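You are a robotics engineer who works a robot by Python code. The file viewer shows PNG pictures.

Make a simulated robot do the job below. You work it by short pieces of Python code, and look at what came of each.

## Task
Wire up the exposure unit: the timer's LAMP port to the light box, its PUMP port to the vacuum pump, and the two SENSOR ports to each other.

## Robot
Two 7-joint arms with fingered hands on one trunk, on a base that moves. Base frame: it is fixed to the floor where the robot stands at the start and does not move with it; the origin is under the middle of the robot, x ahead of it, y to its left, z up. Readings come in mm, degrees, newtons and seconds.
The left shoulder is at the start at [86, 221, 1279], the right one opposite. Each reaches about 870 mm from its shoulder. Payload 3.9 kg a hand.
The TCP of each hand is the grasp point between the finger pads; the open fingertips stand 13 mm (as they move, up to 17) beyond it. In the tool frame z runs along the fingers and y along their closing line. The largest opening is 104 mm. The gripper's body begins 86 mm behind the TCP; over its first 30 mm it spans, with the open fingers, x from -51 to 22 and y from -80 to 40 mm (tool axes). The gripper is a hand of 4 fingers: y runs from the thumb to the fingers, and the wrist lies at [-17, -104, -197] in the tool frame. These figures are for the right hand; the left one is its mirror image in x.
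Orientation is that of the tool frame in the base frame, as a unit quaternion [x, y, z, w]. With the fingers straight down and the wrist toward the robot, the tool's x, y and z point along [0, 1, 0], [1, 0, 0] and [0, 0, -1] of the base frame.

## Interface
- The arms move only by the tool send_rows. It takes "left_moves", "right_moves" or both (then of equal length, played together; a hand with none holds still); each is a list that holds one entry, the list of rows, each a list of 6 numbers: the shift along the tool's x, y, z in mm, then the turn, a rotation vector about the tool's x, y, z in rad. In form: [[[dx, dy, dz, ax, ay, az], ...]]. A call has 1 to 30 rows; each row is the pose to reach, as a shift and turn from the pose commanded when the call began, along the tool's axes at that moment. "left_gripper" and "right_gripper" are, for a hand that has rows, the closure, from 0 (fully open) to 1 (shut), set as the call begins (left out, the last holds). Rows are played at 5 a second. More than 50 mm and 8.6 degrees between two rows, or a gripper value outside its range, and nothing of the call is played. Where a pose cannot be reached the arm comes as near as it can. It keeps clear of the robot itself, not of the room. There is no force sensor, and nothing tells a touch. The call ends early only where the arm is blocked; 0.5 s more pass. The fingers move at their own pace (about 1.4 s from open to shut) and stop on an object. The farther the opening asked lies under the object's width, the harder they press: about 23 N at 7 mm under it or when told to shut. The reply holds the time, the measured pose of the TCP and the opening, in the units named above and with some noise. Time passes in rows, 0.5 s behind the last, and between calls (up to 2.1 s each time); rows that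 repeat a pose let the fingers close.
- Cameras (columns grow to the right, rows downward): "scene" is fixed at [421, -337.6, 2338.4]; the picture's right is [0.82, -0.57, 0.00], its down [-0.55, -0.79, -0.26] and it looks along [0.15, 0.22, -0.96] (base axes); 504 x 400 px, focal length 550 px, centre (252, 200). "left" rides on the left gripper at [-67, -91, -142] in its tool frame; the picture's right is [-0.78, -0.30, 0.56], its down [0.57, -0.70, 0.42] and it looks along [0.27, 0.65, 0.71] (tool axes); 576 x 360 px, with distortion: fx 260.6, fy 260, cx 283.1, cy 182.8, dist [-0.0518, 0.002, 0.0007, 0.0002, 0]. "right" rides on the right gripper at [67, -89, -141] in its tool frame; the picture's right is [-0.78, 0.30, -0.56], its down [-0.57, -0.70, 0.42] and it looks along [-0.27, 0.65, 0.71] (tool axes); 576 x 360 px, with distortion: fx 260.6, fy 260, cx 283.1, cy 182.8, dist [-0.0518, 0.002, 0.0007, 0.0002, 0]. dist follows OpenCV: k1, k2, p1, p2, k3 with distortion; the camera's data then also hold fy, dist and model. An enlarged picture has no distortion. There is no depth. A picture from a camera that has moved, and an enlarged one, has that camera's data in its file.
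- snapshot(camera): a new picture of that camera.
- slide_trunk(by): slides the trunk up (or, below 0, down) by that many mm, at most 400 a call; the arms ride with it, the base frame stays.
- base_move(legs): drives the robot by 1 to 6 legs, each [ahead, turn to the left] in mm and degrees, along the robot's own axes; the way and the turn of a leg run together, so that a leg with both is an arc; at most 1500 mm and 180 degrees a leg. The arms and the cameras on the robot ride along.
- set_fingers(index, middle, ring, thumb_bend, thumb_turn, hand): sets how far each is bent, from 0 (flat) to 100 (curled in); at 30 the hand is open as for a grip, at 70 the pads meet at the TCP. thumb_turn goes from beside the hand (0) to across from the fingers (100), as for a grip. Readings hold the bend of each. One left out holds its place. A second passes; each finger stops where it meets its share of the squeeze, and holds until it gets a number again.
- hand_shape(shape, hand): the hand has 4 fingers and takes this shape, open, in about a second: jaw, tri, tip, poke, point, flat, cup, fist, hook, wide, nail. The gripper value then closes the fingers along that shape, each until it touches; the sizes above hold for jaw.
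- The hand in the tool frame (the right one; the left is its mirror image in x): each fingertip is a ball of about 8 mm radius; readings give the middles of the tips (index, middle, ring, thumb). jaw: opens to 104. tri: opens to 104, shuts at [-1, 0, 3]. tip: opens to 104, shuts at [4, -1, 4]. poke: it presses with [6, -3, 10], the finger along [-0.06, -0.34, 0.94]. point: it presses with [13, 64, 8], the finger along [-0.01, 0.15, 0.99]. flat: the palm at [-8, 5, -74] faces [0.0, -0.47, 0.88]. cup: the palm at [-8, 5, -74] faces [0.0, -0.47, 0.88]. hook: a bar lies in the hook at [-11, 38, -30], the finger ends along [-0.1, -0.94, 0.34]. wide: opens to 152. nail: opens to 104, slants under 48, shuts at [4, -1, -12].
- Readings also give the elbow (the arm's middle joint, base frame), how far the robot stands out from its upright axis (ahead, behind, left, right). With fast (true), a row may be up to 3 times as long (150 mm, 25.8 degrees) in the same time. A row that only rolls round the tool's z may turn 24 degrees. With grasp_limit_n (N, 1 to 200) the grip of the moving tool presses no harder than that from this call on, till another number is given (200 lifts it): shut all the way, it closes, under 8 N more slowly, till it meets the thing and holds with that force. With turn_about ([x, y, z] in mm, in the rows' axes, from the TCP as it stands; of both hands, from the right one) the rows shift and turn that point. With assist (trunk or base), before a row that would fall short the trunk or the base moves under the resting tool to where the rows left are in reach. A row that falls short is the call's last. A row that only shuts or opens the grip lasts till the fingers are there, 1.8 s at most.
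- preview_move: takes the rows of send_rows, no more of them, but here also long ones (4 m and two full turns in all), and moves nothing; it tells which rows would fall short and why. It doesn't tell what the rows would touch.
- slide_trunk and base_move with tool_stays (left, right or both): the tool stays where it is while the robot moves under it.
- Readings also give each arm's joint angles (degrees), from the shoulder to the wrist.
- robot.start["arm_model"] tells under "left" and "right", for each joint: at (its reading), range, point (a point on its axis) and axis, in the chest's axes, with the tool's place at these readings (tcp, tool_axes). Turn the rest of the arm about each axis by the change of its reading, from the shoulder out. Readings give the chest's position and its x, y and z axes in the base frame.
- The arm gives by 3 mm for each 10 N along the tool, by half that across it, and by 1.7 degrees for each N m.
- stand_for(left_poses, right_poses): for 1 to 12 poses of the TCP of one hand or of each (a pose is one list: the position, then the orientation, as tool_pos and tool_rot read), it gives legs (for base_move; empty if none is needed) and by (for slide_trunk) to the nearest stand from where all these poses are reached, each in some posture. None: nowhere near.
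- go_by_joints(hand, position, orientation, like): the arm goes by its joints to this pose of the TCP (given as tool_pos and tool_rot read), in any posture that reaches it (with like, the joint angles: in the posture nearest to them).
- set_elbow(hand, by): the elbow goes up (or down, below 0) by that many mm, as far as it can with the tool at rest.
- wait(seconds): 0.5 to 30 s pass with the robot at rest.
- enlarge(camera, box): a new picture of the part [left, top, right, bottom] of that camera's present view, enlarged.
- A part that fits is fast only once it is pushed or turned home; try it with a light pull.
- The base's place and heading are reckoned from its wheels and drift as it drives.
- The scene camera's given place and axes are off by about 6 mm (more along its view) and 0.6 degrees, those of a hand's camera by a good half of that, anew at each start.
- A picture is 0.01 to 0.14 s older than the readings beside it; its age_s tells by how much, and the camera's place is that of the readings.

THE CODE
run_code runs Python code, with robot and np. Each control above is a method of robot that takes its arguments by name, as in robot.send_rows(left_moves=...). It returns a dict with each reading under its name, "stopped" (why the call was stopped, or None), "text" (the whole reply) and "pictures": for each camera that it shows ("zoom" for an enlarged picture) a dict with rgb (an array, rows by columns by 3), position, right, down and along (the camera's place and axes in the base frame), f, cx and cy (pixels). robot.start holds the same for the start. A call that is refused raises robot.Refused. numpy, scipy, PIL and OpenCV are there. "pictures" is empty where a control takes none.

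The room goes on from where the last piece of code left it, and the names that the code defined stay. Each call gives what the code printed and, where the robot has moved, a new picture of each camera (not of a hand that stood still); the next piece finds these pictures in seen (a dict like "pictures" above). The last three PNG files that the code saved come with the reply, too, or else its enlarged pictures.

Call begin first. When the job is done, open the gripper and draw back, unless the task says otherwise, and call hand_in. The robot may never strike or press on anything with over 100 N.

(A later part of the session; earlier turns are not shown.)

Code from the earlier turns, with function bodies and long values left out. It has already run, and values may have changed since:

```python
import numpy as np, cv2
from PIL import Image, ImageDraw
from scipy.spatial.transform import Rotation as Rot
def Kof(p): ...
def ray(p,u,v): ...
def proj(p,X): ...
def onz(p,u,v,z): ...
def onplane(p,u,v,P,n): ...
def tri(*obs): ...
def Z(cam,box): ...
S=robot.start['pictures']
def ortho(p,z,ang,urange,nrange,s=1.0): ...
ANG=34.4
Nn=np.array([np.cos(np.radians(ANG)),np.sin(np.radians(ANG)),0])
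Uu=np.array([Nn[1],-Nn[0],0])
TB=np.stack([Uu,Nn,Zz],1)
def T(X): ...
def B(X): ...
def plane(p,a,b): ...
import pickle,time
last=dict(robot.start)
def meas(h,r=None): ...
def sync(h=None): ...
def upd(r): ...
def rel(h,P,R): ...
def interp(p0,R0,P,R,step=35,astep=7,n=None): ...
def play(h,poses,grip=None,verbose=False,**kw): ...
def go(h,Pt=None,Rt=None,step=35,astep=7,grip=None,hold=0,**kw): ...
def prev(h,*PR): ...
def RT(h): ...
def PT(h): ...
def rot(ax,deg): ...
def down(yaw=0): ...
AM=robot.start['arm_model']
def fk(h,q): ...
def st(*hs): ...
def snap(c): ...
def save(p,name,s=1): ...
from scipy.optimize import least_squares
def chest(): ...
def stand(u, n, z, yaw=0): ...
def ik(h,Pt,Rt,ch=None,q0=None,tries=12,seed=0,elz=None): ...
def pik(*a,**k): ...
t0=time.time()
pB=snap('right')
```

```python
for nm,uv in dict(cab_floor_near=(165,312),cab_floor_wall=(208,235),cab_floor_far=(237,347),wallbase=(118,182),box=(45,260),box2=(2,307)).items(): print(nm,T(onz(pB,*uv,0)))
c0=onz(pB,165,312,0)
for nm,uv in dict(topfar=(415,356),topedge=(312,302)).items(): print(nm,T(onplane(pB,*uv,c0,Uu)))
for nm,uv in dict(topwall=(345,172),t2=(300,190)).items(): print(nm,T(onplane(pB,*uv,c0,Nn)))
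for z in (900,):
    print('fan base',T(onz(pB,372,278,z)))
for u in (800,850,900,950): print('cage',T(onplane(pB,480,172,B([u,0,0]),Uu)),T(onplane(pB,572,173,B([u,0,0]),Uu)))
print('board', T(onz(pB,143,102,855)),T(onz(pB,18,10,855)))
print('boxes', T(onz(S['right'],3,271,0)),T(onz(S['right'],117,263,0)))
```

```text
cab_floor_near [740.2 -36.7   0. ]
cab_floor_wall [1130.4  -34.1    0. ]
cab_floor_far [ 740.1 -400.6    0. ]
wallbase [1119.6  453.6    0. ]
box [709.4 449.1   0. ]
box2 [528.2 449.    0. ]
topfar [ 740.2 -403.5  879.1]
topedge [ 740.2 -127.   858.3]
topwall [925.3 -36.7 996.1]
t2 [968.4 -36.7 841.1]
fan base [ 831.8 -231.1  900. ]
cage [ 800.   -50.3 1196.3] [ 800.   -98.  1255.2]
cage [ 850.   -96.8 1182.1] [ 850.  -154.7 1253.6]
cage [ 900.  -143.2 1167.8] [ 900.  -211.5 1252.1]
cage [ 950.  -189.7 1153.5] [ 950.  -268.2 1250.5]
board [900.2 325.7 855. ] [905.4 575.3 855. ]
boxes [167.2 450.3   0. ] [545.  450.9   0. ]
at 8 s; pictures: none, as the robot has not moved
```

```python
def rodr(a,t):
    K=np.array([[0,-a[2],a[1]],[a[2],0,-a[0]],[-a[1],a[0],0]]); return np.eye(3)+np.sin(t)*K+(1-np.cos(t))*K@K
_A={h:np.array(AM[h]['axis'])/np.linalg.norm(AM[h]['axis'],axis=1)[:,None] for h in AM}
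_P={h:np.array(AM[h]['point']) for h in AM}
def fk2(h,q):
    m=AM[h];R=np.eye(3);t=np.zeros(3);pts=[];axs=[]
    for i in range(7):
        a=_A[h][i];p=_P[h][i]
        pts.append(R@p+t);axs.append(R@a)
        Ri=rodr(a,np.radians(q[i]-m['at'][i])); t=t+R@(p-Ri@p); R=R@Ri
    return np.array(pts),np.array(axs),R@np.array(m['tcp'])+t,R@np.array(m['tool_axes']).T
def ik(h,Pt,Rt,ch=None,q0=None,tries=14,seed=0,elz=None):
    c,C=ch or chest()
    P=C.T@(B(Pt)-c); R=C.T@TB@Rt
    rg=np.array(AM[h]['range']); mid=rg.mean(1); half=(rg[:,1]-rg[:,0])/2
    rs=np.random.RandomState(seed); sols=[]
    for t in range(tries):
        q=np.array(q0,float) if (t==0 and q0 is not None) else mid+half*rs.uniform(-.7,.7,7)
        for it in range(70):
            pts,ax,p,Rr=fk2(h,q)
            e=np.concatenate([P-p,cv2.Rodrigues(R@Rr.T)[0].ravel()*300])
            J=np.concatenate([np.cross(ax,p-pts).T,ax.T*300])*np.pi/180
            Jp=J.T@np.linalg.inv(J@J.T+0.05*np.eye(6))
            g=-15*((q-mid)/half)**5
            if elz is not None:
                Je=np.zeros(7); Je[:3]=(C@np.cross(ax[:3],pts[3]-pts[:3]).T)[2]*np.pi/180
                g=g+0.02*Je*(elz-(c+C@pts[3])[2])
            dq=Jp@e+((np.eye(7)-Jp@J)@g if it<62 else 0)
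            dq*=min(1,20/max(np.abs(dq).max(),1e-9))
            q=np.clip(q+dq,rg[:,0]+1,rg[:,1]-1)
        if np.linalg.norm(e)<2 and not any(np.abs(q-x[1]).max()<12 for x in sols):
            sols.append((np.min(half-np.abs(q-mid)),q,T(c+C@pts[3])))
    sols.sort(key=lambda x:-x[0])
    return sols
ch=stand(330,20,1272)
t0=time.time()
for nm,h,P,R in [('R timer SENSOR','right',[313,610,893],rot('u',10)@down(-90)),('R timer LAMP','right',[427,610,893],rot('u',10)@down(-90)),('R pump','right',[610,570,893],rot('u',10)@down(-90)),
   ('R LB','right',[500,315,905],rot('u',10)@down(-90)),('R green','right',[700,610,862],down(30)),('R purple','right',[815,490,862],down(66)),
   ('L orange','left',[160,420,862],down(-15)),('L timer','left',[253,610,893],rot('u',10)@down(90)),('L pump','left',[610,570,893],rot('u',10)@down(90)),('L LB','left',[462,315,905],rot('u',10)@down(90))]:
    print(nm); pik(h,P,R,ch=ch)
print(time.time()-t0)
```

```text
R timer SENSOR
  margin 24 [  87.    2. -105.   38.  -99.   91.  -31.] elbow [ 455.  382. 1241.]
  margin 6 [  72.    6.  -87.   62.   57. -104.  166.] elbow [ 492.  374. 1181.]
  margin 5 [  47.  -16.  -36.   46.  -14. -110.  137.] elbow [ 426.  290. 1092.]
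R timer LAMP
  margin 29 [  88.   24. -108.   63. -101.   86.  -27.] elbow [ 558.  400. 1275.]
  margin 8 [  30.  -13.  -21.   66.  -36. -107.  119.] elbow [ 464.  248. 1040.]
  margin 7 [  60.   26.  -78.   83.   45. -108.  162.] elbow [ 605.  363. 1154.]
  margin 5 [ 28. -18.  -1.  82. 126. 104. -86.] elbow [ 451.  235. 1038.]
R pump
  margin 34 [  81.   57. -105.   89. -116.   81.  -29.] elbow [ 714.  348. 1295.]
  margin 16 [ 14.  -5.  -6.  90. -42. -99.  96.] elbow [519. 186. 999.]
  margin 12 [  12.  -11.   11.  105.  131.   96. -107.] elbow [ 497.  178. 1000.]
  margin 10 [  39.   52.  -63.  105.   32. -105.  150.] elbow [ 746.  271. 1140.]
R LB
  margin 17 [  97.   36. -121.  127. -104.   85.   24.] elbow [ 609.  392. 1331.]
  margin 14 [ -38.   -8.  -45.  125.  -66. -101.  106.] elbow [ 478.  -62. 1032.]
R green
  margin 55 [ 12.  45. -11.  89.  60. -58. -23.] elbow [ 751.  177. 1076.]
  margin 53 [ 24.  69. -42.  91.  78. -37. -12.] elbow [ 807.  197. 1174.]
  margin 45 [  58.   77. -102.   77.  -20.   17.  106.] elbow [ 803.  250. 1261.]
  margin 45 [ 13.  29.   3.  88.  48. -70. -32.] elbow [ 692.  185. 1034.]
R purple
  margin 59 [ 34.  84. -79.  64. -21.  56.  64.] elbow [ 829.  185. 1244.]
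  margin 50 [ 15.  75. -41.  59. -47.  65.  74.] elbow [ 824.  159. 1190.]
  margin 46 [  7.  70. -15.  79. 109. -69. -80.] elbow [ 820.  143. 1170.]
  margin 38 [  4.  60.  -2.  79.  96. -77. -78.] elbow [ 801.  137. 1128.]
L orange
  margin 13 [-23.  23. -27. 131.   1. -65.  15.] elbow [  10.   -5. 1014.]
  margin 11 [  28.   78.  -59.  129. -153.   49. -118.] elbow [-162.  189. 1212.]
  margin 11 [ -4.  62. -48. 133.   3. -55.  57.] elbow [-138.   93. 1115.]
  margin 11 [ 14.  74. -67. 133.  -0. -51.  75.] elbow [-161.  149. 1174.]
L timer
  margin 28 [  88.   20. -107.   60. -100.   87.  -27.] elbow [ 119.  400. 1271.]
  margin 7 [  32.  -13.  -23.   63.  -34. -108.  121.] elbow [ 202.  254. 1047.]
  margin 7 [  62.   23.  -80.   80.   47. -108.  163.] elbow [  72.  368. 1159.]
  margin 4 [ 29. -19.  -3.  79. 126. 105. -83.] elbow [ 215.  240. 1044.]
L pump
  none
L LB
  margin 12 [ 101.  -11. -101.   94.  102.  -95. -146.] elbow [ 281.  348. 1285.]
  margin 9 [ 104.  -14. -107.   71.  -76.   92.   13.] elbow [ 294.  338. 1290.]
7.48633337020874
at 8 s; pictures: none, as the robot has not moved
```

```python
Rr=down(-34.4)
pR=T([430,-170,1090]); pL=T([450,170,1090])
print(pR,pL)
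pik('right',pR,Rr,elz=1150);pik('left',pL,Rr,elz=1150)
print(prev('right',([600,200,1120],Rr),(pR,Rr)))
print(prev('left',(pL,Rr)))
```

```text
[ 383.2  258.8 1090. ] [ 114.   467.3 1090. ]
  margin 7 [  26.   73.  -13.  137. -122.   88. -124.] elbow [ 503. -129. 1213.]
  margin 2 [   8.  -17.  -16.  141.  -26. -113.   -2.] elbow [ 180.   40. 1005.]
  margin 11 [  30.   72.  -18.  133. -123.   87. -125.] elbow [-292.  432. 1213.]
  margin 2 [  11.  -15.  -14.  137.  -23. -113.    1.] elbow [ -30.  203. 1005.]
right hand would fall short: row 2 (row 2: joint 2, 4 at its end (1 is at the shoulder); short by 119.0 mm and 0.0 degrees; another posture of the arm reaches the last pose; with assist the robot looks for a place from which the rows are in reach)
right fingertips at the last pose, as now bent (base frame): [[488.0, -158.0, 1087.0], [489.0, -181.0, 1086.0], [489.0, -205.0, 1090.0], [369.0, -170.0, 1089.0]]
every row is in reach
left fingertips at the last pose, as now bent (base frame): [[509.0, 157.0, 1087.0], [510.0, 180.0, 1086.0], [510.0, 204.0, 1090.0], [390.0, 169.0, 1089.0]]
at 8 s; pictures: scene
```

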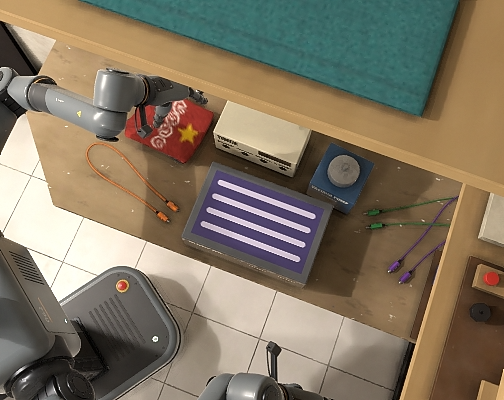

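```python
go('right',[620,260,1100],Rr); st('right')
upd(robot.set_elbow(hand='right',by=-250)); st('right')
pR=T([490,-130,1070]); pL=T([480,170,1070])
print(prev('right',(pR,Rr)))
print(prev('left',(pL,Rr)))
```

```text
right tcp [ 620.6  261.3 1100.1] err [0.6 1.3 0.1] aerr 0.2 w 103.7 elbow [ 493.  -178.3 1299.9] wrist [ 574.2  165.8 1298.7] q [23.4, 95.0, -25.2, 120.5, 68.9, -55.7, 43.8]
chest [  -0.3    0.4 1272.7] t 10.5
right tcp [ 620.1  261.3 1101.1] err [0.1 1.3 1.1] aerr 0.2 w 103.7 elbow [ 413.   -26.3 1054.6] wrist [ 575.1  165.6 1297.7] q [22.0, 28.9, 11.0, 115.6, 28.4, -101.6, 8.7]
chest [  -0.2    1.7 1272.6] t 12.5
every row is in reach
right fingertips at the last pose, as now bent (base frame): [[548.0, -118.0, 1068.0], [549.0, -141.0, 1067.0], [549.0, -165.0, 1071.0], [429.0, -130.0, 1069.0]]
every row is in reach
left fingertips at the last pose, as now bent (base frame): [[539.0, 157.0, 1067.0], [540.0, 180.0, 1066.0], [540.0, 204.0, 1070.0], [420.0, 169.0, 1069.0]]
at 13 s; pictures: scene, right
```

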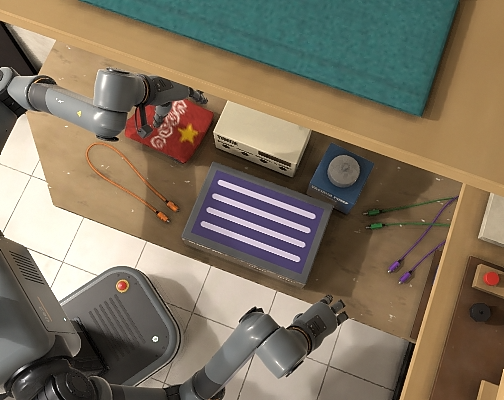

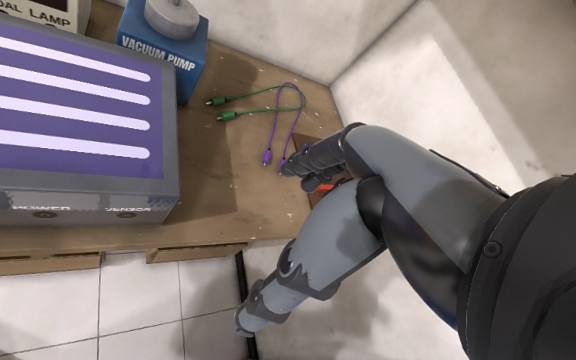

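```python
go('right',pR,Rr); go('left',pL,Rr); st(); print(last['stands out'])
```

```text
left tcp [ 131.3  489.9 1068.2] err [ 0.4 -2.2 -1.8] aerr 0.2 w 103.9 elbow [-277.7  416.9 1156.1] wrist [  57.6  413.4 1265.1] q [24.4, 62.7, -32.5, 142.8, 35.5, -90.1, 65.6]
right tcp [ 385.   328.9 1071.7] err [ 0.9 -1.9  1.7] aerr 0.0 w 103.7 elbow [ 341.8   -4.6 1012.6] wrist [ 340.1  234.  1267.5] q [17.8, 16.2, -24.9, 133.1, 3.4, -109.4, 34.7]
chest [  -0.2    0.  1272.6] t 16.1
[567.0, 235.0, 536.0, 354.0]
at 16 s; pictures: scene, right, left
```

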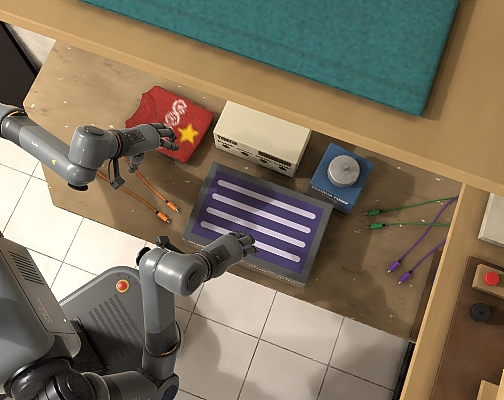

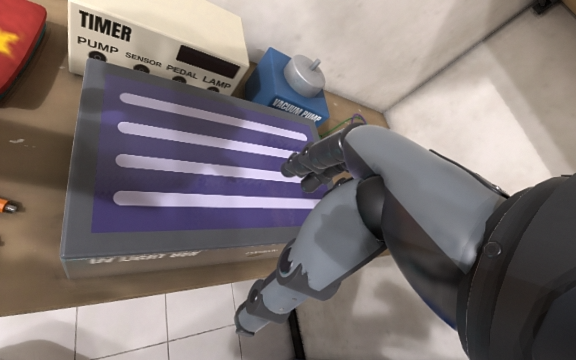

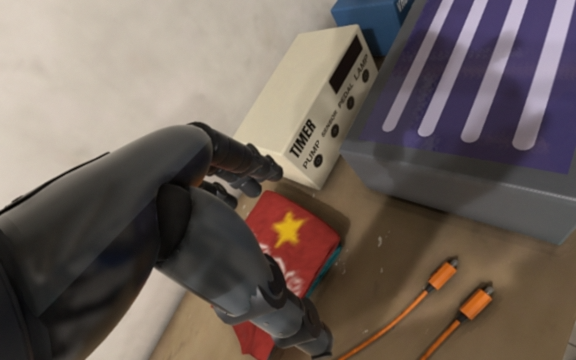

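```python
r=upd(robot.base_move(legs=[[0,-43.4],[327,0],[0,78],[-35,0]])); sync(); print(r['text']); st()
```

```text
clock: 24.7
left_tool_pos: [500.9, 168.5, 1067.8]
left_tool_rot: [0.456, 0.89, -0.001, 0.0]
left_gripper_width: 103.9
left_shape: jaw
left_bend: [30.0, 30.0, 30.0, 30.0, 98.0]
left_fingertips: [[-11.8, 59.0, 2.4], [10.7, 60.3, 4.4], [35.5, 59.3, -0.3], [0.2, -60.0, 1.0]]
left_joint angles: [24.5, 62.7, -32.4, 142.7, 35.7, -90.1, 65.5]
left_elbow: [92.8, 235.1, 1156.5]
right_tool_pos: [686.5, -67.5, 1070.7]
right_tool_rot: [0.456, 0.89, 0.001, 0.0]
right_gripper_width: 103.7
right_shape: jaw
right_bend: [30.0, 30.0, 30.0, 30.0, 98.0]
right_fingertips: [[11.2, 59.8, 3.3], [-11.3, 60.7, 3.8], [-34.9, 59.6, 0.0], [0.2, -59.2, 1.6]]
right_joint angles: [17.8, 16.2, -25.0, 133.2, 3.3, -109.4, 34.7]
right_elbow: [533.2, -368.6, 1010.2]
trunk travel left (down, up): [-725.0, 215.0]
robot x, y, heading: [210.4, -250.8, 36.0]
stands out: [568.0, 235.0, 536.0, 354.0]
chest position: [212.4, -248.6, 1272.2]
chest axes: [[0.8103, 0.586, -0.0005], [-0.586, 0.8103, -0.0001], [0.0004, 0.0004, 1.0]]
left tcp [ 144.   508.5 1067.8] err [0. 0. 0.] aerr 0.0 w 103.9 elbow [-141.6  209.4 1156.5] wrist [ 129.5  404.4 1265. ] q [24.5, 62.7, -32.4, 142.7, 35.7, -90.1, 65.5]
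right tcp [ 443.5  528.3 1070.7] err [0. 0. 0.] aerr 0.0 w 103.7 elbow [ 605.4  231.7 1010.2] wrist [ 463.4  423.1 1267.1] q [17.8, 16.2, -25.0, 133.2, 3.3, -109.4, 34.7]
chest [ 325.1   34.8 1272.2] t 24.7
at 25 s; pictures: scene, right, left
```

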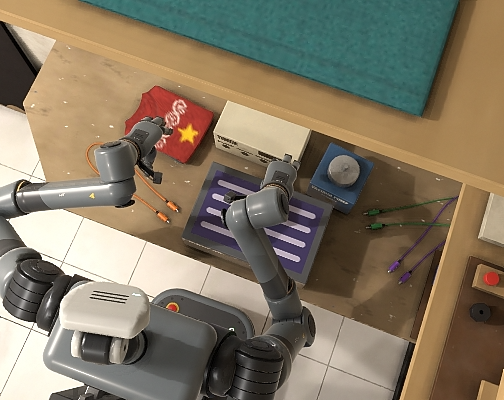

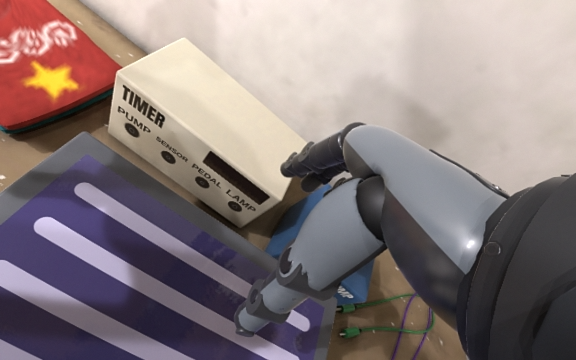

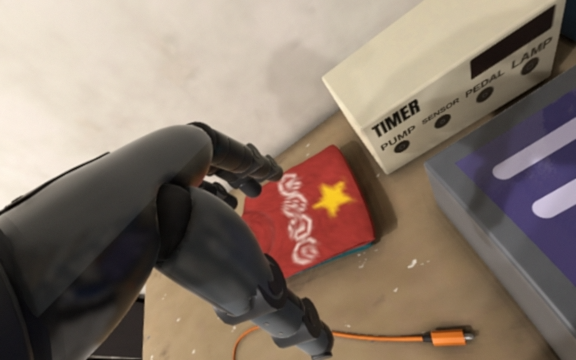

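```python
def ZC(cam,cx,cy,w=96):
    h=w*360/576 if cam!='scene' else w*400/504
    W,H=(576,360) if cam!='scene' else (504,400)
    x0=min(max(cx-w/2,0),W-w); y0=min(max(cy-h/2,0),H-h)
    p=robot.enlarge(camera=cam,box=[int(round(x0)),int(round(y0)),int(round(x0+w)),int(round(y0+h))])['pictures']['zoom']
    p['cam']=cam
    if cam!='scene': p['tool']=meas(cam)
    return p
a1=ZC('right',150,143);a2=ZC('right',220,195);a3=ZC('left',422,133);a4=ZC('left',507,80)
Image.fromarray(np.vstack([np.hstack([a1['rgb'],a2['rgb']]),np.hstack([a3['rgb'],a4['rgb']])])).save('a.png')
a5=ZC('left',452,335); a6=ZC('right',355,318)
Image.fromarray(np.hstack([a5['rgb'],a6['rgb']])).save('b.png')
print({k:v for k,v in a1.items() if k!='rgb'})
```

```text
{'position': array([ 573.6,  -66.8, 1212.9]), 'right': array([ 0.7, -0.5,  0.6]), 'down': array([-0.2, -0.9, -0.4]), 'along': array([ 0.7,  0.2, -0.7]), 'f': 1483.4, 'cx': 1063.3, 'cy': 413.1, 'age_s': 0.032, 'cam': 'right', 'tool': (array([ 686.5,  -67.5, 1070.7]), array([[-0.6,  0.8,  0. ],
       [ 0.8,  0.6,  0. ],
       [ 0. ,  0. , -1. ]]))}
at 25 s; pictures: a.png, b.png
```

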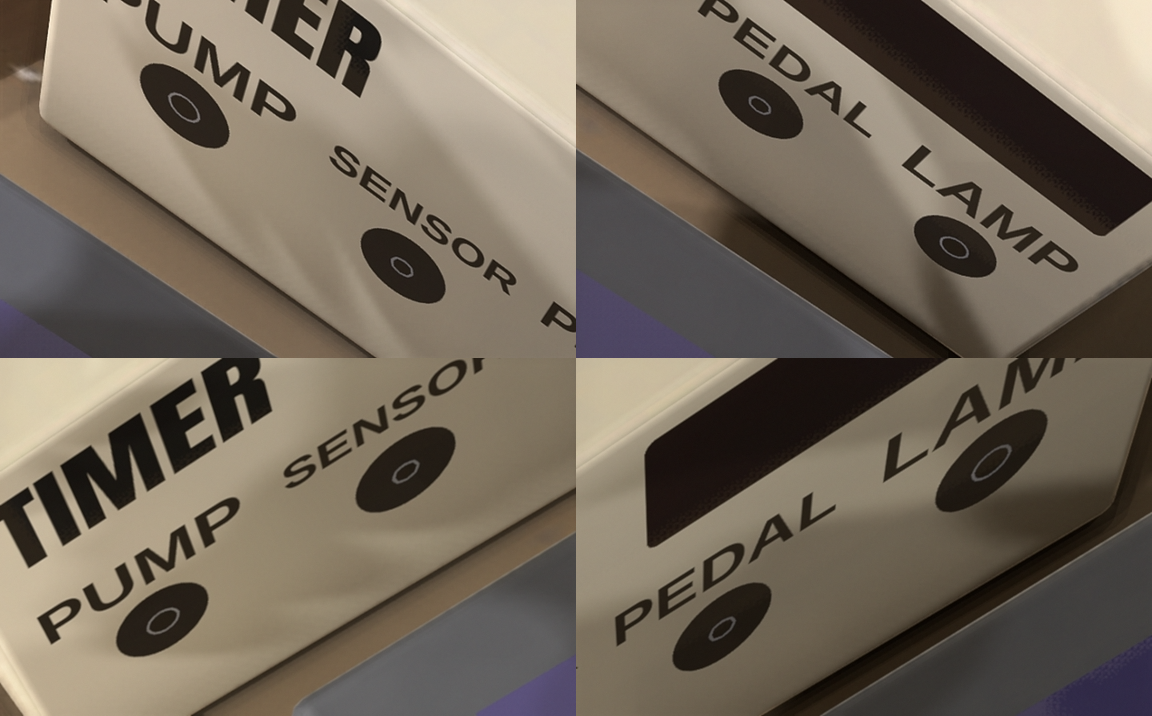

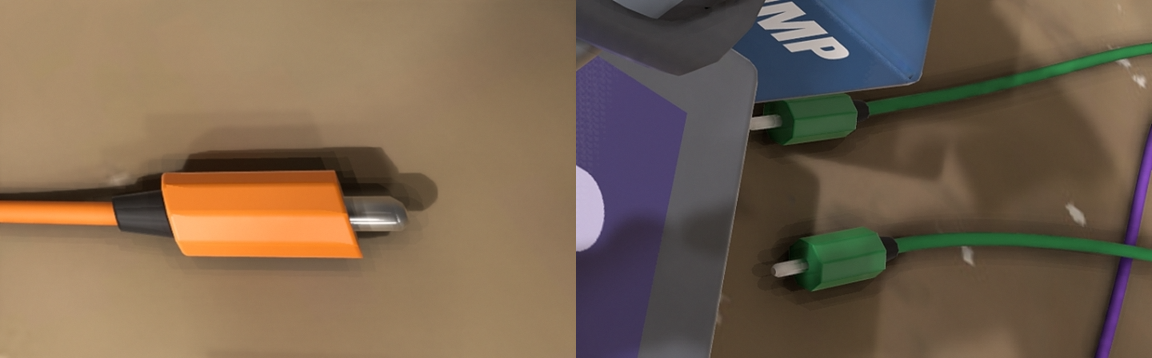

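```python
np.set_printoptions(precision=2,suppress=True,linewidth=150)
for i in range(4):
    r=robot.snapshot(camera='right'); p=r['pictures']['right']; print(p['position'],np.round(p['along'],4).tolist(),r.get('right_tool_pos'),r.get('right_tool_rot'),r.get('clock'))
print(r.keys(), r['text'])
def disc(p,u,v,rad=None,dbg=None):
    g=cv2.GaussianBlur(p['rgb'].astype(np.float32).mean(2),(0,0),1.0)
    H,W=g.shape; rad=rad or 70
    x0,x1,y0,y1=int(max(u-rad*1.5,0)),int(min(u+rad*1.5,W)),int(max(v-rad*1.5,0)),int(min(v+rad*1.5,H))
    sub=g[y0:y1,x0:x1]
    lo=np.percentile(sub,4); hi=np.percentile(sub,55)
    m=(sub<(lo+hi)/2).astype(np.uint8)
    m=cv2.morphologyEx(m,cv2.MORPH_OPEN,np.ones((3,3)))
    cs,_=cv2.findContours(m,cv2.RETR_EXTERNAL,cv2.CHAIN_APPROX_NONE)
    best=None
    for c in cs:
        if len(c)<40: continue
        e=cv2.fitEllipse(c); A=cv2.contourArea(c); Ae=np.pi*e[1][0]*e[1][1]/4
        if Ae<=0 or abs(A/Ae-1)>0.04 or cv2.contourArea(cv2.convexHull(c))>1.06*A: continue
        d=np.hypot(e[0][0]+x0-u,e[0][1]+y0-v)
        if e[1][1]>rad*0.9 and (best is None or d<best[0]): best=(d,e[0][0]+x0,e[0][1]+y0,e)
    return None if best is None else (best[1],best[2],best[3][1])
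for p,u,v in [(a1,184,106),(a1,402,266),(a2,184,104),(a2,378,246),(a3,162,262),(a3,405,112),(a4,146,268),(a4,415,103)]:
    print(disc(p,u,v,55))
for nm,o1,o2 in [('PUMP',(a1,184,106),(a3,162,262)),('SENSOR',(a1,402,266),(a3,405,112)),('PEDAL',(a2,184,104),(a4,146,268)),('LAMP',(a2,378,246),(a4,415,103))]:
    X,e=tri(o1,o2); print(nm,T(X),e)
```

```text
[ 573.6  -66.8 1212.9] [0.6801, 0.1666, -0.714] None None None
[ 573.6  -66.8 1212.9] [0.6801, 0.1666, -0.714] None None None
[ 573.6  -66.8 1212.9] [0.6801, 0.1666, -0.714] None None None
[ 573.6  -66.8 1212.9] [0.6801, 0.1666, -0.714] None None None
dict_keys(['stopped', 'text', 'taken', 'pictures']) taken
(184.31948852539062, 105.49391174316406, (50.73329162597656, 110.50224304199219))
(402.6423110961914, 265.2772903442383, (49.664268493652344, 100.03569030761719))
(184.45462799072266, 103.76885986328125, (49.738494873046875, 95.64615631103516))
(378.52896881103516, 246.0628662109375, (47.573699951171875, 89.58808135986328))
(161.8321533203125, 261.17501068115234, (52.99457550048828, 104.06426239013672))
(405.1745147705078, 111.22477722167969, (54.726524353027344, 117.69181823730469))
(145.59800720214844, 268.4327850341797, (49.82004928588867, 121.09571075439453))
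(414.89408111572266, 102.61499786376953, (50.513511657714844, 140.94723510742188))
PUMP [267.85 639.   889.77] [2.25 2.25]
SENSOR [325.94 634.88 893.46] [2.41 2.41]
PEDAL [381.48 630.65 897.71] [2.55 2.55]
LAMP [436.46 626.68 901.17] [2.85 2.85]
at 25 s; pictures: none, as the robot has not moved
```

```python
np.set_printoptions(precision=1,suppress=True,linewidth=150)
PORT=dict(PUMP=np.array([267.8,639,895.]),SENSOR=np.array([326,635,895.]),PEDAL=np.array([381.5,630.6,895.]),LAMP=np.array([436.5,626.7,895.]))
OBS=[]
def look(h,Xt,w=96,p0=None):
    p0=p0 or snap(h)
    u,v=proj(corr(p0,h),B(Xt))
    if not(5<u<571 and 5<v<355): return None
    return ZC(h,u,v,w)
CAL={'left':np.zeros(6),'right':np.zeros(6)}
def corr(p,h=None,cal=None):
    h=h or p.get('cam'); 
    if h not in ('left','right') or p.get('corr'): return p
    c=CAL[h] if cal is None else cal
    Rc=np.stack([p['right'],p['down'],p['along']],1)
    U_,_,V_=np.linalg.svd(Rc); Rc=U_@V_
    R2=Rc@Rot.from_rotvec(c[:3]).as_matrix()
    q=dict(p); q['position']=p['position']+Rc@c[3:6]; q['right'],q['down'],q['along']=R2.T; q['corr']=True
    return q
def pj(p,Xt): return proj(corr(p),B(Xt))
vid=[0]
def survey(h,names,tol=30):
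    p0=snap(h); out=[]; vid[0]+=1
    for nm in names:
        z=look(h,PORT[nm],p0=p0)
        if z is None: continue
        u,v=pj(z,PORT[nm]); dist=np.linalg.norm(B(PORT[nm])-z['position']); rad=13*z['f']/dist
        d=disc(z,u,v,rad)
        if d and np.hypot(d[0]-u,d[1]-v)<max(tol,rad*1.0):
            OBS.append(dict(h=h,nm=nm,p={k:x for k,x in z.items() if k!='rgb'},uv=d[:2],vid=vid[0],ax=d[2])); out.append((nm,round(d[0]-u,1),round(d[1]-v,1)))
    print(h,out)
TN=['PUMP','SENSOR','PEDAL','LAMP']
survey('right',TN); survey('left',TN)
upd(robot.set_elbow(hand='right',by=150)); st('right'); survey('right',TN)
for P,R in [([420,560,1020],down(20)),([420,590,1020],down(55)),([380,610,1020],down(85)),([430,560,1080],rot('u',-10)@down(70))]:
    t=prev('right',(P,R))
    if 'every row' not in t: print(t); continue
    go('right',P,R,hold=2); st('right'); survey('right',TN)
```

```text
right [('PUMP', np.float64(3.2), np.float64(4.5)), ('SENSOR', np.float64(4.7), np.float64(-6.0)), ('PEDAL', np.float64(10.6), np.float64(-14.9)), ('LAMP', np.float64(18.0), np.float64(-19.4))]
left [('PUMP', np.float64(11.2), np.float64(18.7)), ('SENSOR', np.float64(8.1), np.float64(11.8)), ('PEDAL', np.float64(7.7), np.float64(0.7)), ('LAMP', np.float64(10.7), np.float64(-10.1))]
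right tcp [ 443.7  527.8 1070.7] err [ 0.2 -0.5  0. ] aerr 0.2 w 103.7 elbow [ 762.7  277.7 1161.4] wrist [ 462.6  422.5 1266.8] q [35.0, 59.4, -42.0, 139.8, 35.2, -92.6, 70.8]
chest [ 324.7   34.2 1271.1] t 26.2
right [('PUMP', np.float64(3.4), np.float64(4.8)), ('SENSOR', np.float64(4.0), np.float64(-6.2)), ('PEDAL', np.float64(9.1), np.float64(-15.4)), ('LAMP', np.float64(16.0), np.float64(-20.1))]
right tcp [ 419.6  559.  1021.2] err [-0.4 -1.   1.2] aerr 0.1 w 103.7 elbow [ 762.1  274.  1154.4] wrist [ 472.3  465.1 1217.4] q [33.9, 57.9, -45.9, 130.5, 36.5, -74.2, 52.1]
chest [ 324.7   34.4 1271.3] t 27.5
right [('PUMP', np.float64(-0.3), np.float64(0.5)), ('SENSOR', np.float64(3.7), np.float64(-10.4)), ('PEDAL', np.float64(11.9), np.float64(-19.2)), ('LAMP', np.float64(20.3), np.float64(-24.1))]
right tcp [ 420.5  589.  1020.1] err [ 0.5 -1.   0.1] aerr 0.3 w 103.7 elbow [ 759.6  292.6 1186.7] wrist [ 513.9  542.2 1216.4] q [41.1, 60.7, -44.4, 118.3, 69.0, -59.5, 5.2]
chest [ 324.1   34.4 1273.5] t 29.3
right [('PUMP', np.float64(-11.1), np.float64(-8.1)), ('SENSOR', np.float64(-3.3), np.float64(-15.3)), ('PEDAL', np.float64(9.5), np.float64(-19.3))]
right tcp [ 379.7  608.3 1020.7] err [-0.3 -1.7  0.7] aerr 0.3 w 103.7 elbow [ 704.2  343.8 1187.8] wrist [ 483.3  615.8 1217.1] q [51.9, 49.2, -45.8, 100.2, 90.5, -68.8, -33.2]
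chest [ 323.9   34.8 1273.5] t 31.1
right [('PUMP', np.float64(-10.7), np.float64(-26.1)), ('SENSOR', np.float64(2.1), np.float64(-31.0)), ('PEDAL', np.float64(17.5), np.float64(-30.5)), ('LAMP', np.float64(31.0), np.float64(-24.8))]
right tcp [ 432.8  557.9 1079.6] err [ 2.8 -2.1 -0.4] aerr 0.3 w 103.7 elbow [ 757.7  307.4 1219.1] wrist [ 536.4  573.  1275. ] q [48.0, 62.7, -37.5, 113.2, 97.6, -73.3, -12.7]
chest [ 323.9   34.7 1272.5] t 32.3
right [('SENSOR', np.float64(-5.3), np.float64(-19.8)), ('PEDAL', np.float64(6.1), np.float64(-20.6))]
at 32 s; pictures: scene, right, 107_zoom.png, 108_zoom.png, 109_zoom.png
```

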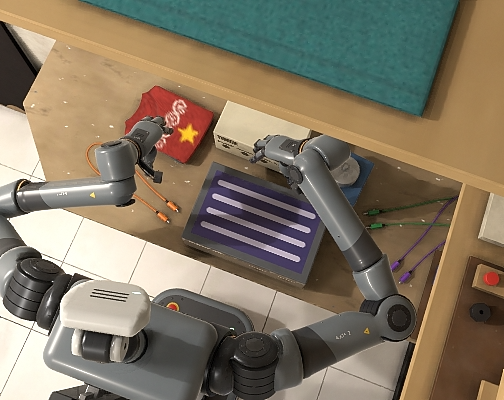

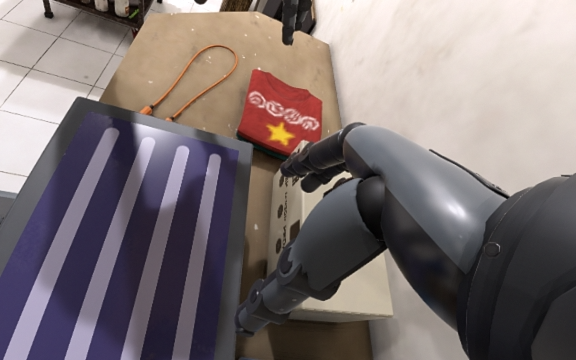

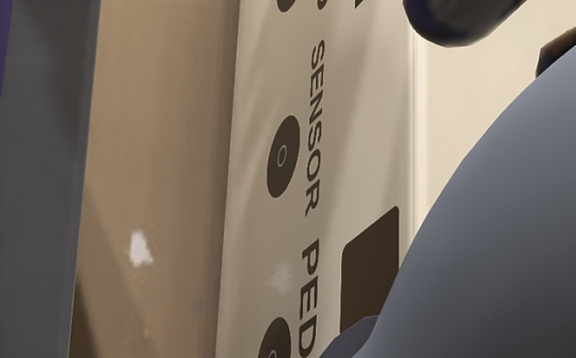

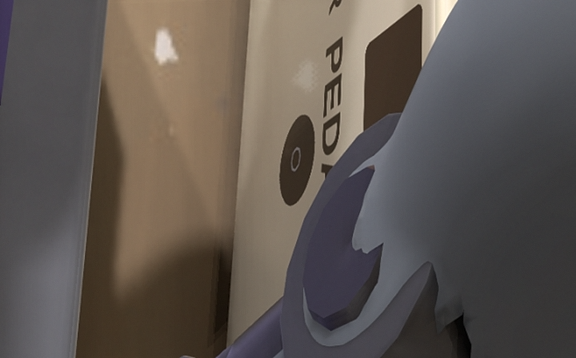

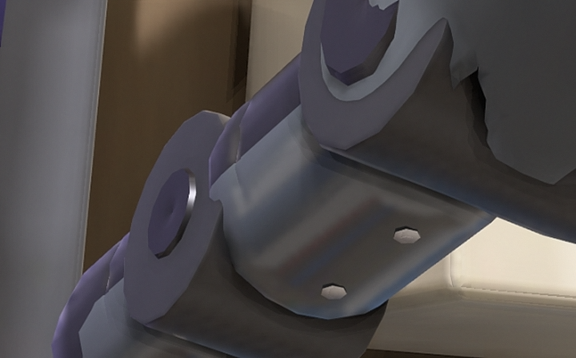

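```python
P,R=[700,560,1080],down(60)
print(prev('right',(P,R),([700,560,990],R)))
go('right',P,R); st('right')
go('right',[700,560,990],R,hold=2); st('right')
p=snap('right'); print(pj(p,[580,590,895]))
z=look('right',[580,590,895],w=150); save(z,'a.png',2)
```

```text
every row is in reach
right fingertips at the last pose, as now bent (base frame): [[840.0, -205.0, 987.0], [863.0, -202.0, 986.0], [887.0, -200.0, 990.0], [862.0, -322.0, 990.0]]
right tcp [ 700.1  557.8 1080.4] err [ 0.1 -2.2  0.4] aerr 0.4 w 103.7 elbow [ 828.8  168.4 1298.2] wrist [ 800.4  520.1 1275.6] q [16.3, 94.6, -13.9, 103.9, 121.9, -63.2, -47.4]
chest [ 326.1   34.1 1270.5] t 34.4
right tcp [699.8 561.9 991. ] err [-0.2  1.9  1. ] aerr 0.3 w 103.7 elbow [ 831.8  181.3 1257.8] wrist [ 799.7  522.8 1186.6] q [15.8, 87.5, -22.3, 102.1, 114.9, -56.9, -50.9]
chest [ 326.    34.5 1268.8] t 35.6
[245.4 160.9]
at 36 s; pictures: scene, right, a.png
```

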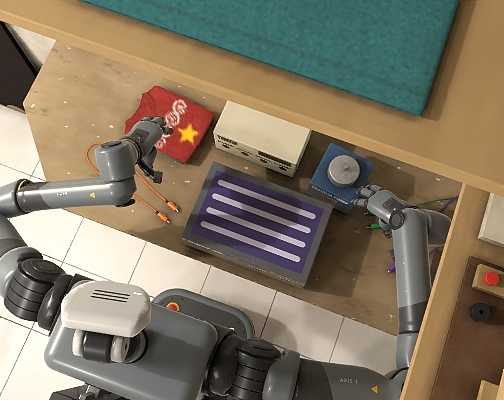

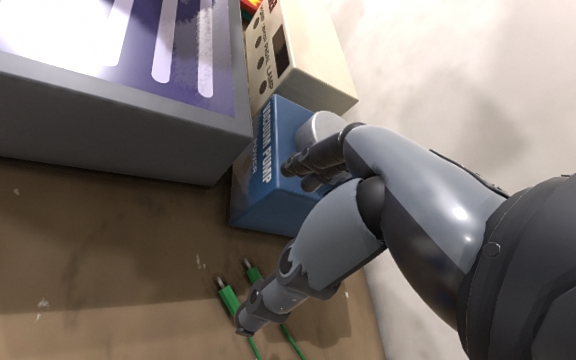

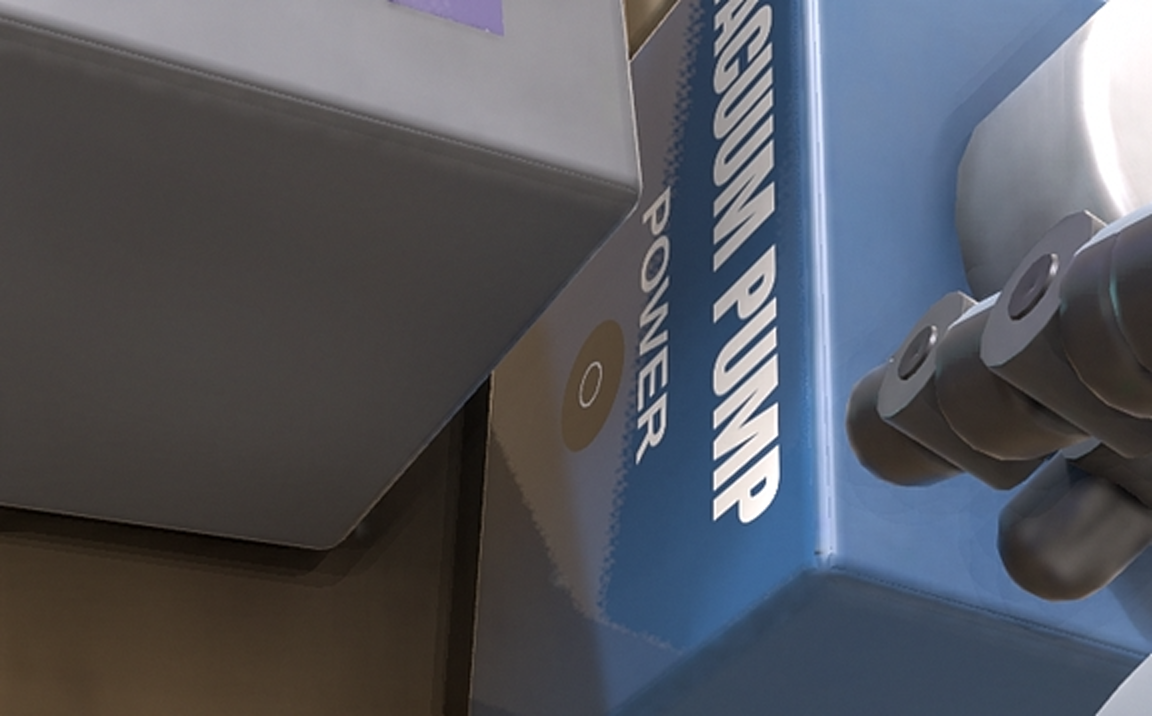

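```python
zP1=z; print(disc(z,296,192,40))
upd(robot.set_elbow(hand='right',by=-120)); st('right')
r=upd(robot.slide_trunk(by=-70,tool_stays='both')); st()
```

```text
None
right tcp [699.9 561.8 990.8] err [-0.1  1.8  0.8] aerr 0.2 w 103.7 elbow [ 794.8  173.4 1135.8] wrist [ 799.6  522.  1186.5] q [6.9, 60.3, 3.4, 102.2, 89.4, -79.5, -46.0]
chest [ 325.2   33.7 1272.7] t 36.9
left tcp [ 143.7  508.3 1069.7] err [-0.3 -0.2  1.9] aerr 0.0 w 103.9 elbow [-138.8  241.8 1108.2] wrist [ 130.1  404.4 1266.3] q [32.6, 62.1, -24.6, 143.6, 47.9, -98.9, 64.9]
right tcp [700.4 561.  991.8] err [0.4 1.  1.8] aerr 0.1 w 103.7 elbow [ 806.3  182.6 1089.2] wrist [ 798.6  523.1 1188.3] q [10.2, 64.2, 7.9, 104.6, 93.8, -85.1, -40.8]
chest [ 325.2   34.9 1204.4] t 38.5
at 39 s; pictures: scene
```

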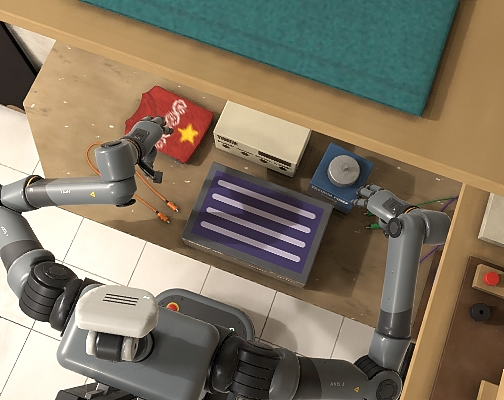

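```python
from scipy.ndimage import map_coordinates, shift as ndshift
YAW=dict(PUMP=-4,SENSOR=-4,PEDAL=-4,LAMP=-4,VP=-6,LBP=0,LBS=0)
RR=dict(PUMP=3.5,SENSOR=2.5,PEDAL=2.5,LAMP=3.5,VP=3.5,LBP=3.5,LBS=2.5)
def ring(p,Xt,yaw,r,search=70):
    g=cv2.GaussianBlur(p['rgb'].astype(np.float32).mean(2),(0,0),0.8)
    e1=rot('z',yaw)@np.array([1,0,0.]); e2=np.array([0,0,1.])
    th=np.linspace(0,2*np.pi,32,endpoint=False); c=pj(p,Xt)
    pc=corr(p)
    def circ(rr): return proj(pc,(np.array(Xt)+rr*(np.cos(th)[:,None]*e1+np.sin(th)[:,None]*e2))@TB.T)-c
    best=None
    def score(U,V,rr):
        a,b,d=circ(rr),circ(rr-1.1),circ(rr+1.3)
        s=lambda o: map_coordinates(g,[V[...,None]+o[:,1],U[...,None]+o[:,0]],order=1,mode='nearest')
        x=s(a)-np.maximum(s(b),s(d))
        return np.sign(x).__mul__(np.sqrt(np.abs(x))).mean(-1)
    U,V=np.meshgrid(c[0]+np.arange(-search,search+1,1.),c[1]+np.arange(-search,search+1,1.))
    sc_=score(U,V,r); i=np.unravel_index(sc_.argmax(),sc_.shape); u0,v0=U[i],V[i]
    U,V=np.meshgrid(u0+np.arange(-2,2.1,.2),v0+np.arange(-2,2.1,.2))
    for rr in r*np.array([.88,.92,.96,1,1.04,1.08,1.12]):
        s_=score(U,V,rr); i=np.unravel_index(s_.argmax(),s_.shape)
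        if best is None or s_[i]>best[2]: best=(U[i],V[i],s_[i],rr)
    return best
for p,nm in [(a1,'PUMP'),(a1,'SENSOR'),(a2,'PEDAL'),(a2,'LAMP'),(a3,'PUMP'),(a3,'SENSOR'),(a4,'LAMP')]:
    print(nm,np.round(ring(p,PORT[nm],YAW[nm],RR[nm]),2).tolist())
PORT['VP']=np.array([585,585,895.]);PORT['LBP']=np.array([468,335,905.]);PORT['LBS']=np.array([545,333,905.])
print(np.round(ring(zP1,PORT['VP'],-6,3.5),2))
def survey(h,names,search=60,thr=1.3,add=True):
    p0=snap(h); out=[]; vid[0]+=1; res={}
    for nm in names:
        z=look(h,PORT[nm],p0=p0)
        if z is None: continue
        u,v=pj(z,PORT[nm])
        d=ring(z,PORT[nm],YAW[nm],RR[nm],search)
        if d[2]>thr:
            o=dict(h=h,nm=nm,p={k:x for k,x in z.items() if k!='rgb'},uv=d[:2],vid=vid[0]); res[nm]=o
            if add: OBS.append(o)
        out.append('%s d(%.1f,%.1f) s%.1f r%.2f'%(nm,d[0]-u,d[1]-v,d[2],d[3]))
    print(h,out); return res
survey('right',['VP','LAMP','PEDAL','SENSOR','PUMP']);
```

```text
PUMP [183.69, 107.31, 7.5, 3.64]
SENSOR [401.64, 266.73, 7.14, 2.6]
PEDAL [183.2, 104.88, 6.97, 2.6]
LAMP [377.65, 246.99, 6.94, 3.5]
PUMP [162.81, 262.66, 7.47, 3.64]
SENSOR [405.41, 113.13, 7.08, 2.6]
LAMP [414.8, 104.57, 6.41, 3.64]
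[294.7 191.8   5.2   3.4]
right ['VP d(35.2,0.0) s6.3 r3.50', 'LAMP d(19.8,11.0) s5.1 r3.64', 'PEDAL d(10.6,5.0) s4.4 r2.60', 'SENSOR d(2.0,1.2) s4.3 r2.60', 'PUMP d(-4.4,1.6) s4.0 r3.64']
at 39 s; pictures: 124_zoom.png, 125_zoom.png, 126_zoom.png
```

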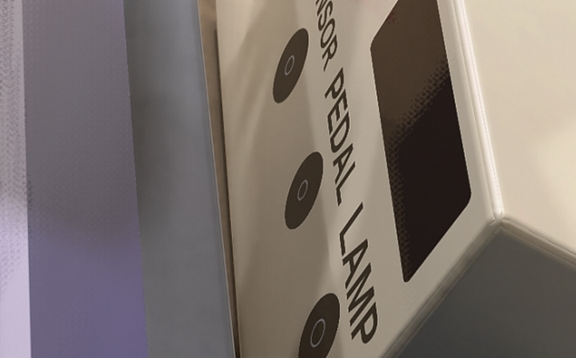

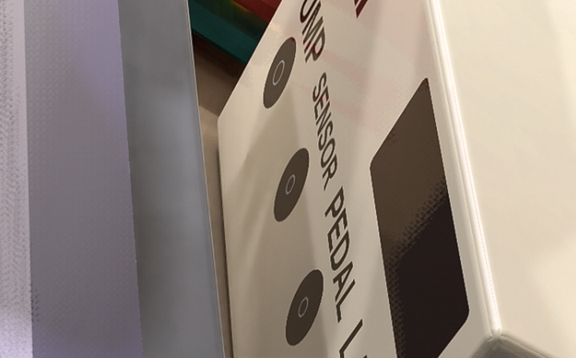

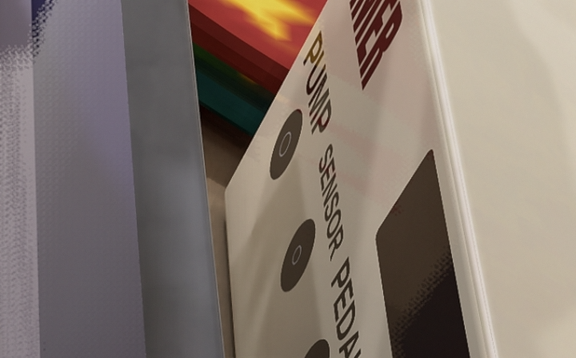

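```python
ALL=['VP','LAMP','PEDAL','SENSOR','PUMP']
def safe_go(h,P,R,**k):
    t=prev(h,(P,R))
    if 'every row' not in t: print(t.split('\n')[0]); return False
    go(h,P,R,**k); st(h); return True
VIEWS={}
if safe_go('right',[720,540,960],down(35),hold=2): survey('right',['VP']); VIEWS['g1']=snap('right')
if safe_go('right',[760,480,980],down(-10),hold=2): survey('right',['VP']); VIEWS['g2']=snap('right'); 
save(VIEWS['g2'],'a.png',2)
```

```text
right tcp [719.5 539.9 960.7] err [-0.5 -0.1  0.7] aerr 0.2 w 103.7 elbow [ 805.1  120.4 1075.3] wrist [ 793.8  464.1 1157.5] q [-6.3, 61.9, 14.7, 116.0, 78.9, -72.8, -18.1]
chest [ 325.    35.2 1204.5] t 39.9
right ['VP d(39.6,-7.4) s8.7 r3.50']
right tcp [759.2 480.5 982.8] err [-0.8  0.5  2.8] aerr 0.4 w 103.7 elbow [ 788.2   45.6 1059.2] wrist [ 758.3  374.  1178.4] q [-23.4, 55.0, 24.3, 134.1, 47.5, -77.0, 29.0]
chest [ 325.2   34.7 1204.5] t 41.8
right ['VP d(52.0,-4.0) s2.0 r3.08']
at 42 s; pictures: scene, right, a.png
```

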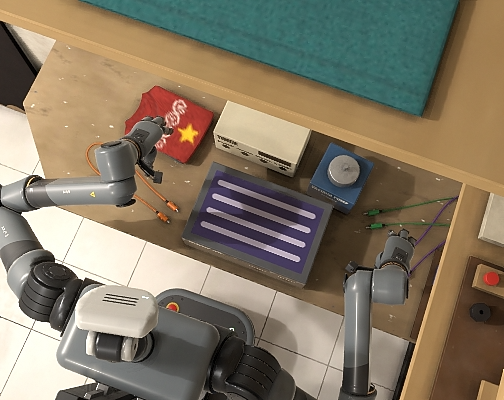

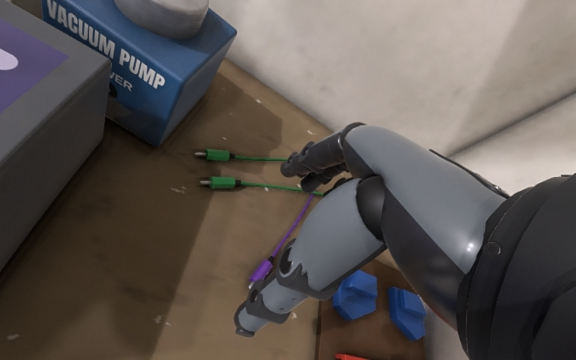

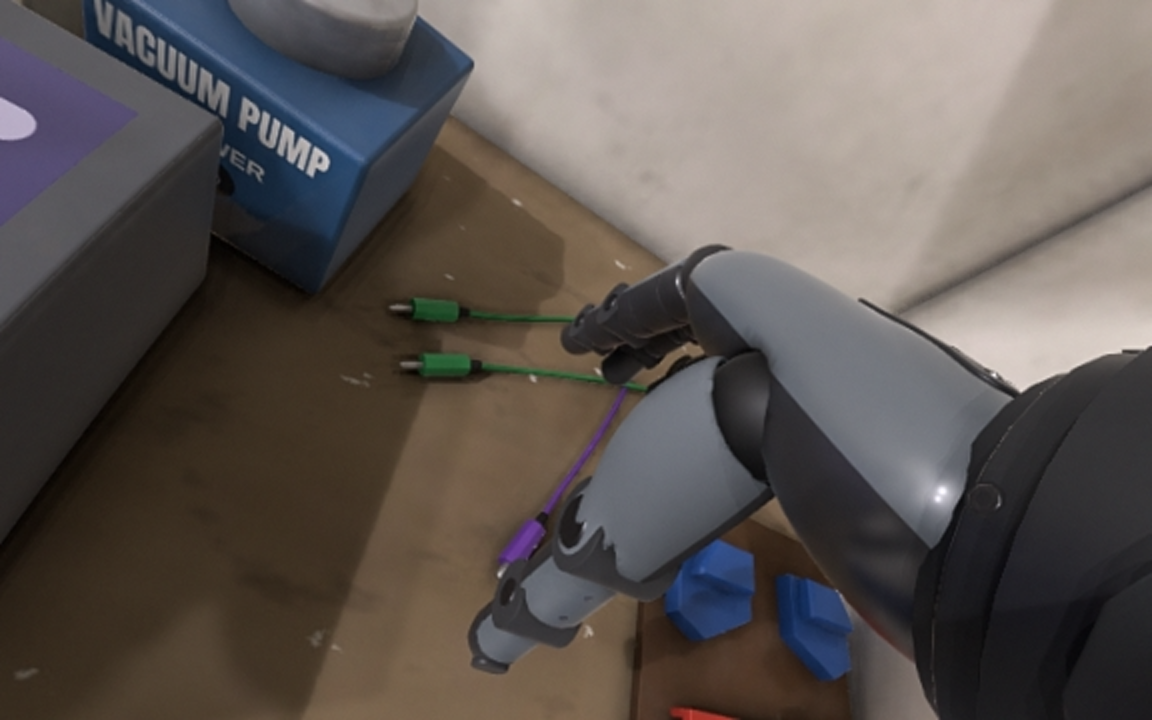

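```python
OBS.pop()
if safe_go('right',[850,560,990],down(-35),hold=2):
    VIEWS['g3']=snap('right'); z=look('right',[920,730,853],w=160); save(z,'a.png',2); VIEWS['g3z']=z
    Image.fromarray(ortho(corr(VIEWS['g3'],'right'),853,ANG,(600,1150),(400,850),2)).save('b.png')
```

```text
right tcp [850.7 558.5 992.9] err [ 0.7 -1.5  2.9] aerr 0.3 w 103.7 elbow [ 807.   127.7 1080.3] wrist [ 803.7  463.6 1189.2] q [-4.1, 63.6, 12.2, 111.6, 39.7, -81.4, 47.9]
chest [ 324.4   34.8 1202.1] t 43.3
at 43 s; pictures: scene, right, a.png, b.png
```

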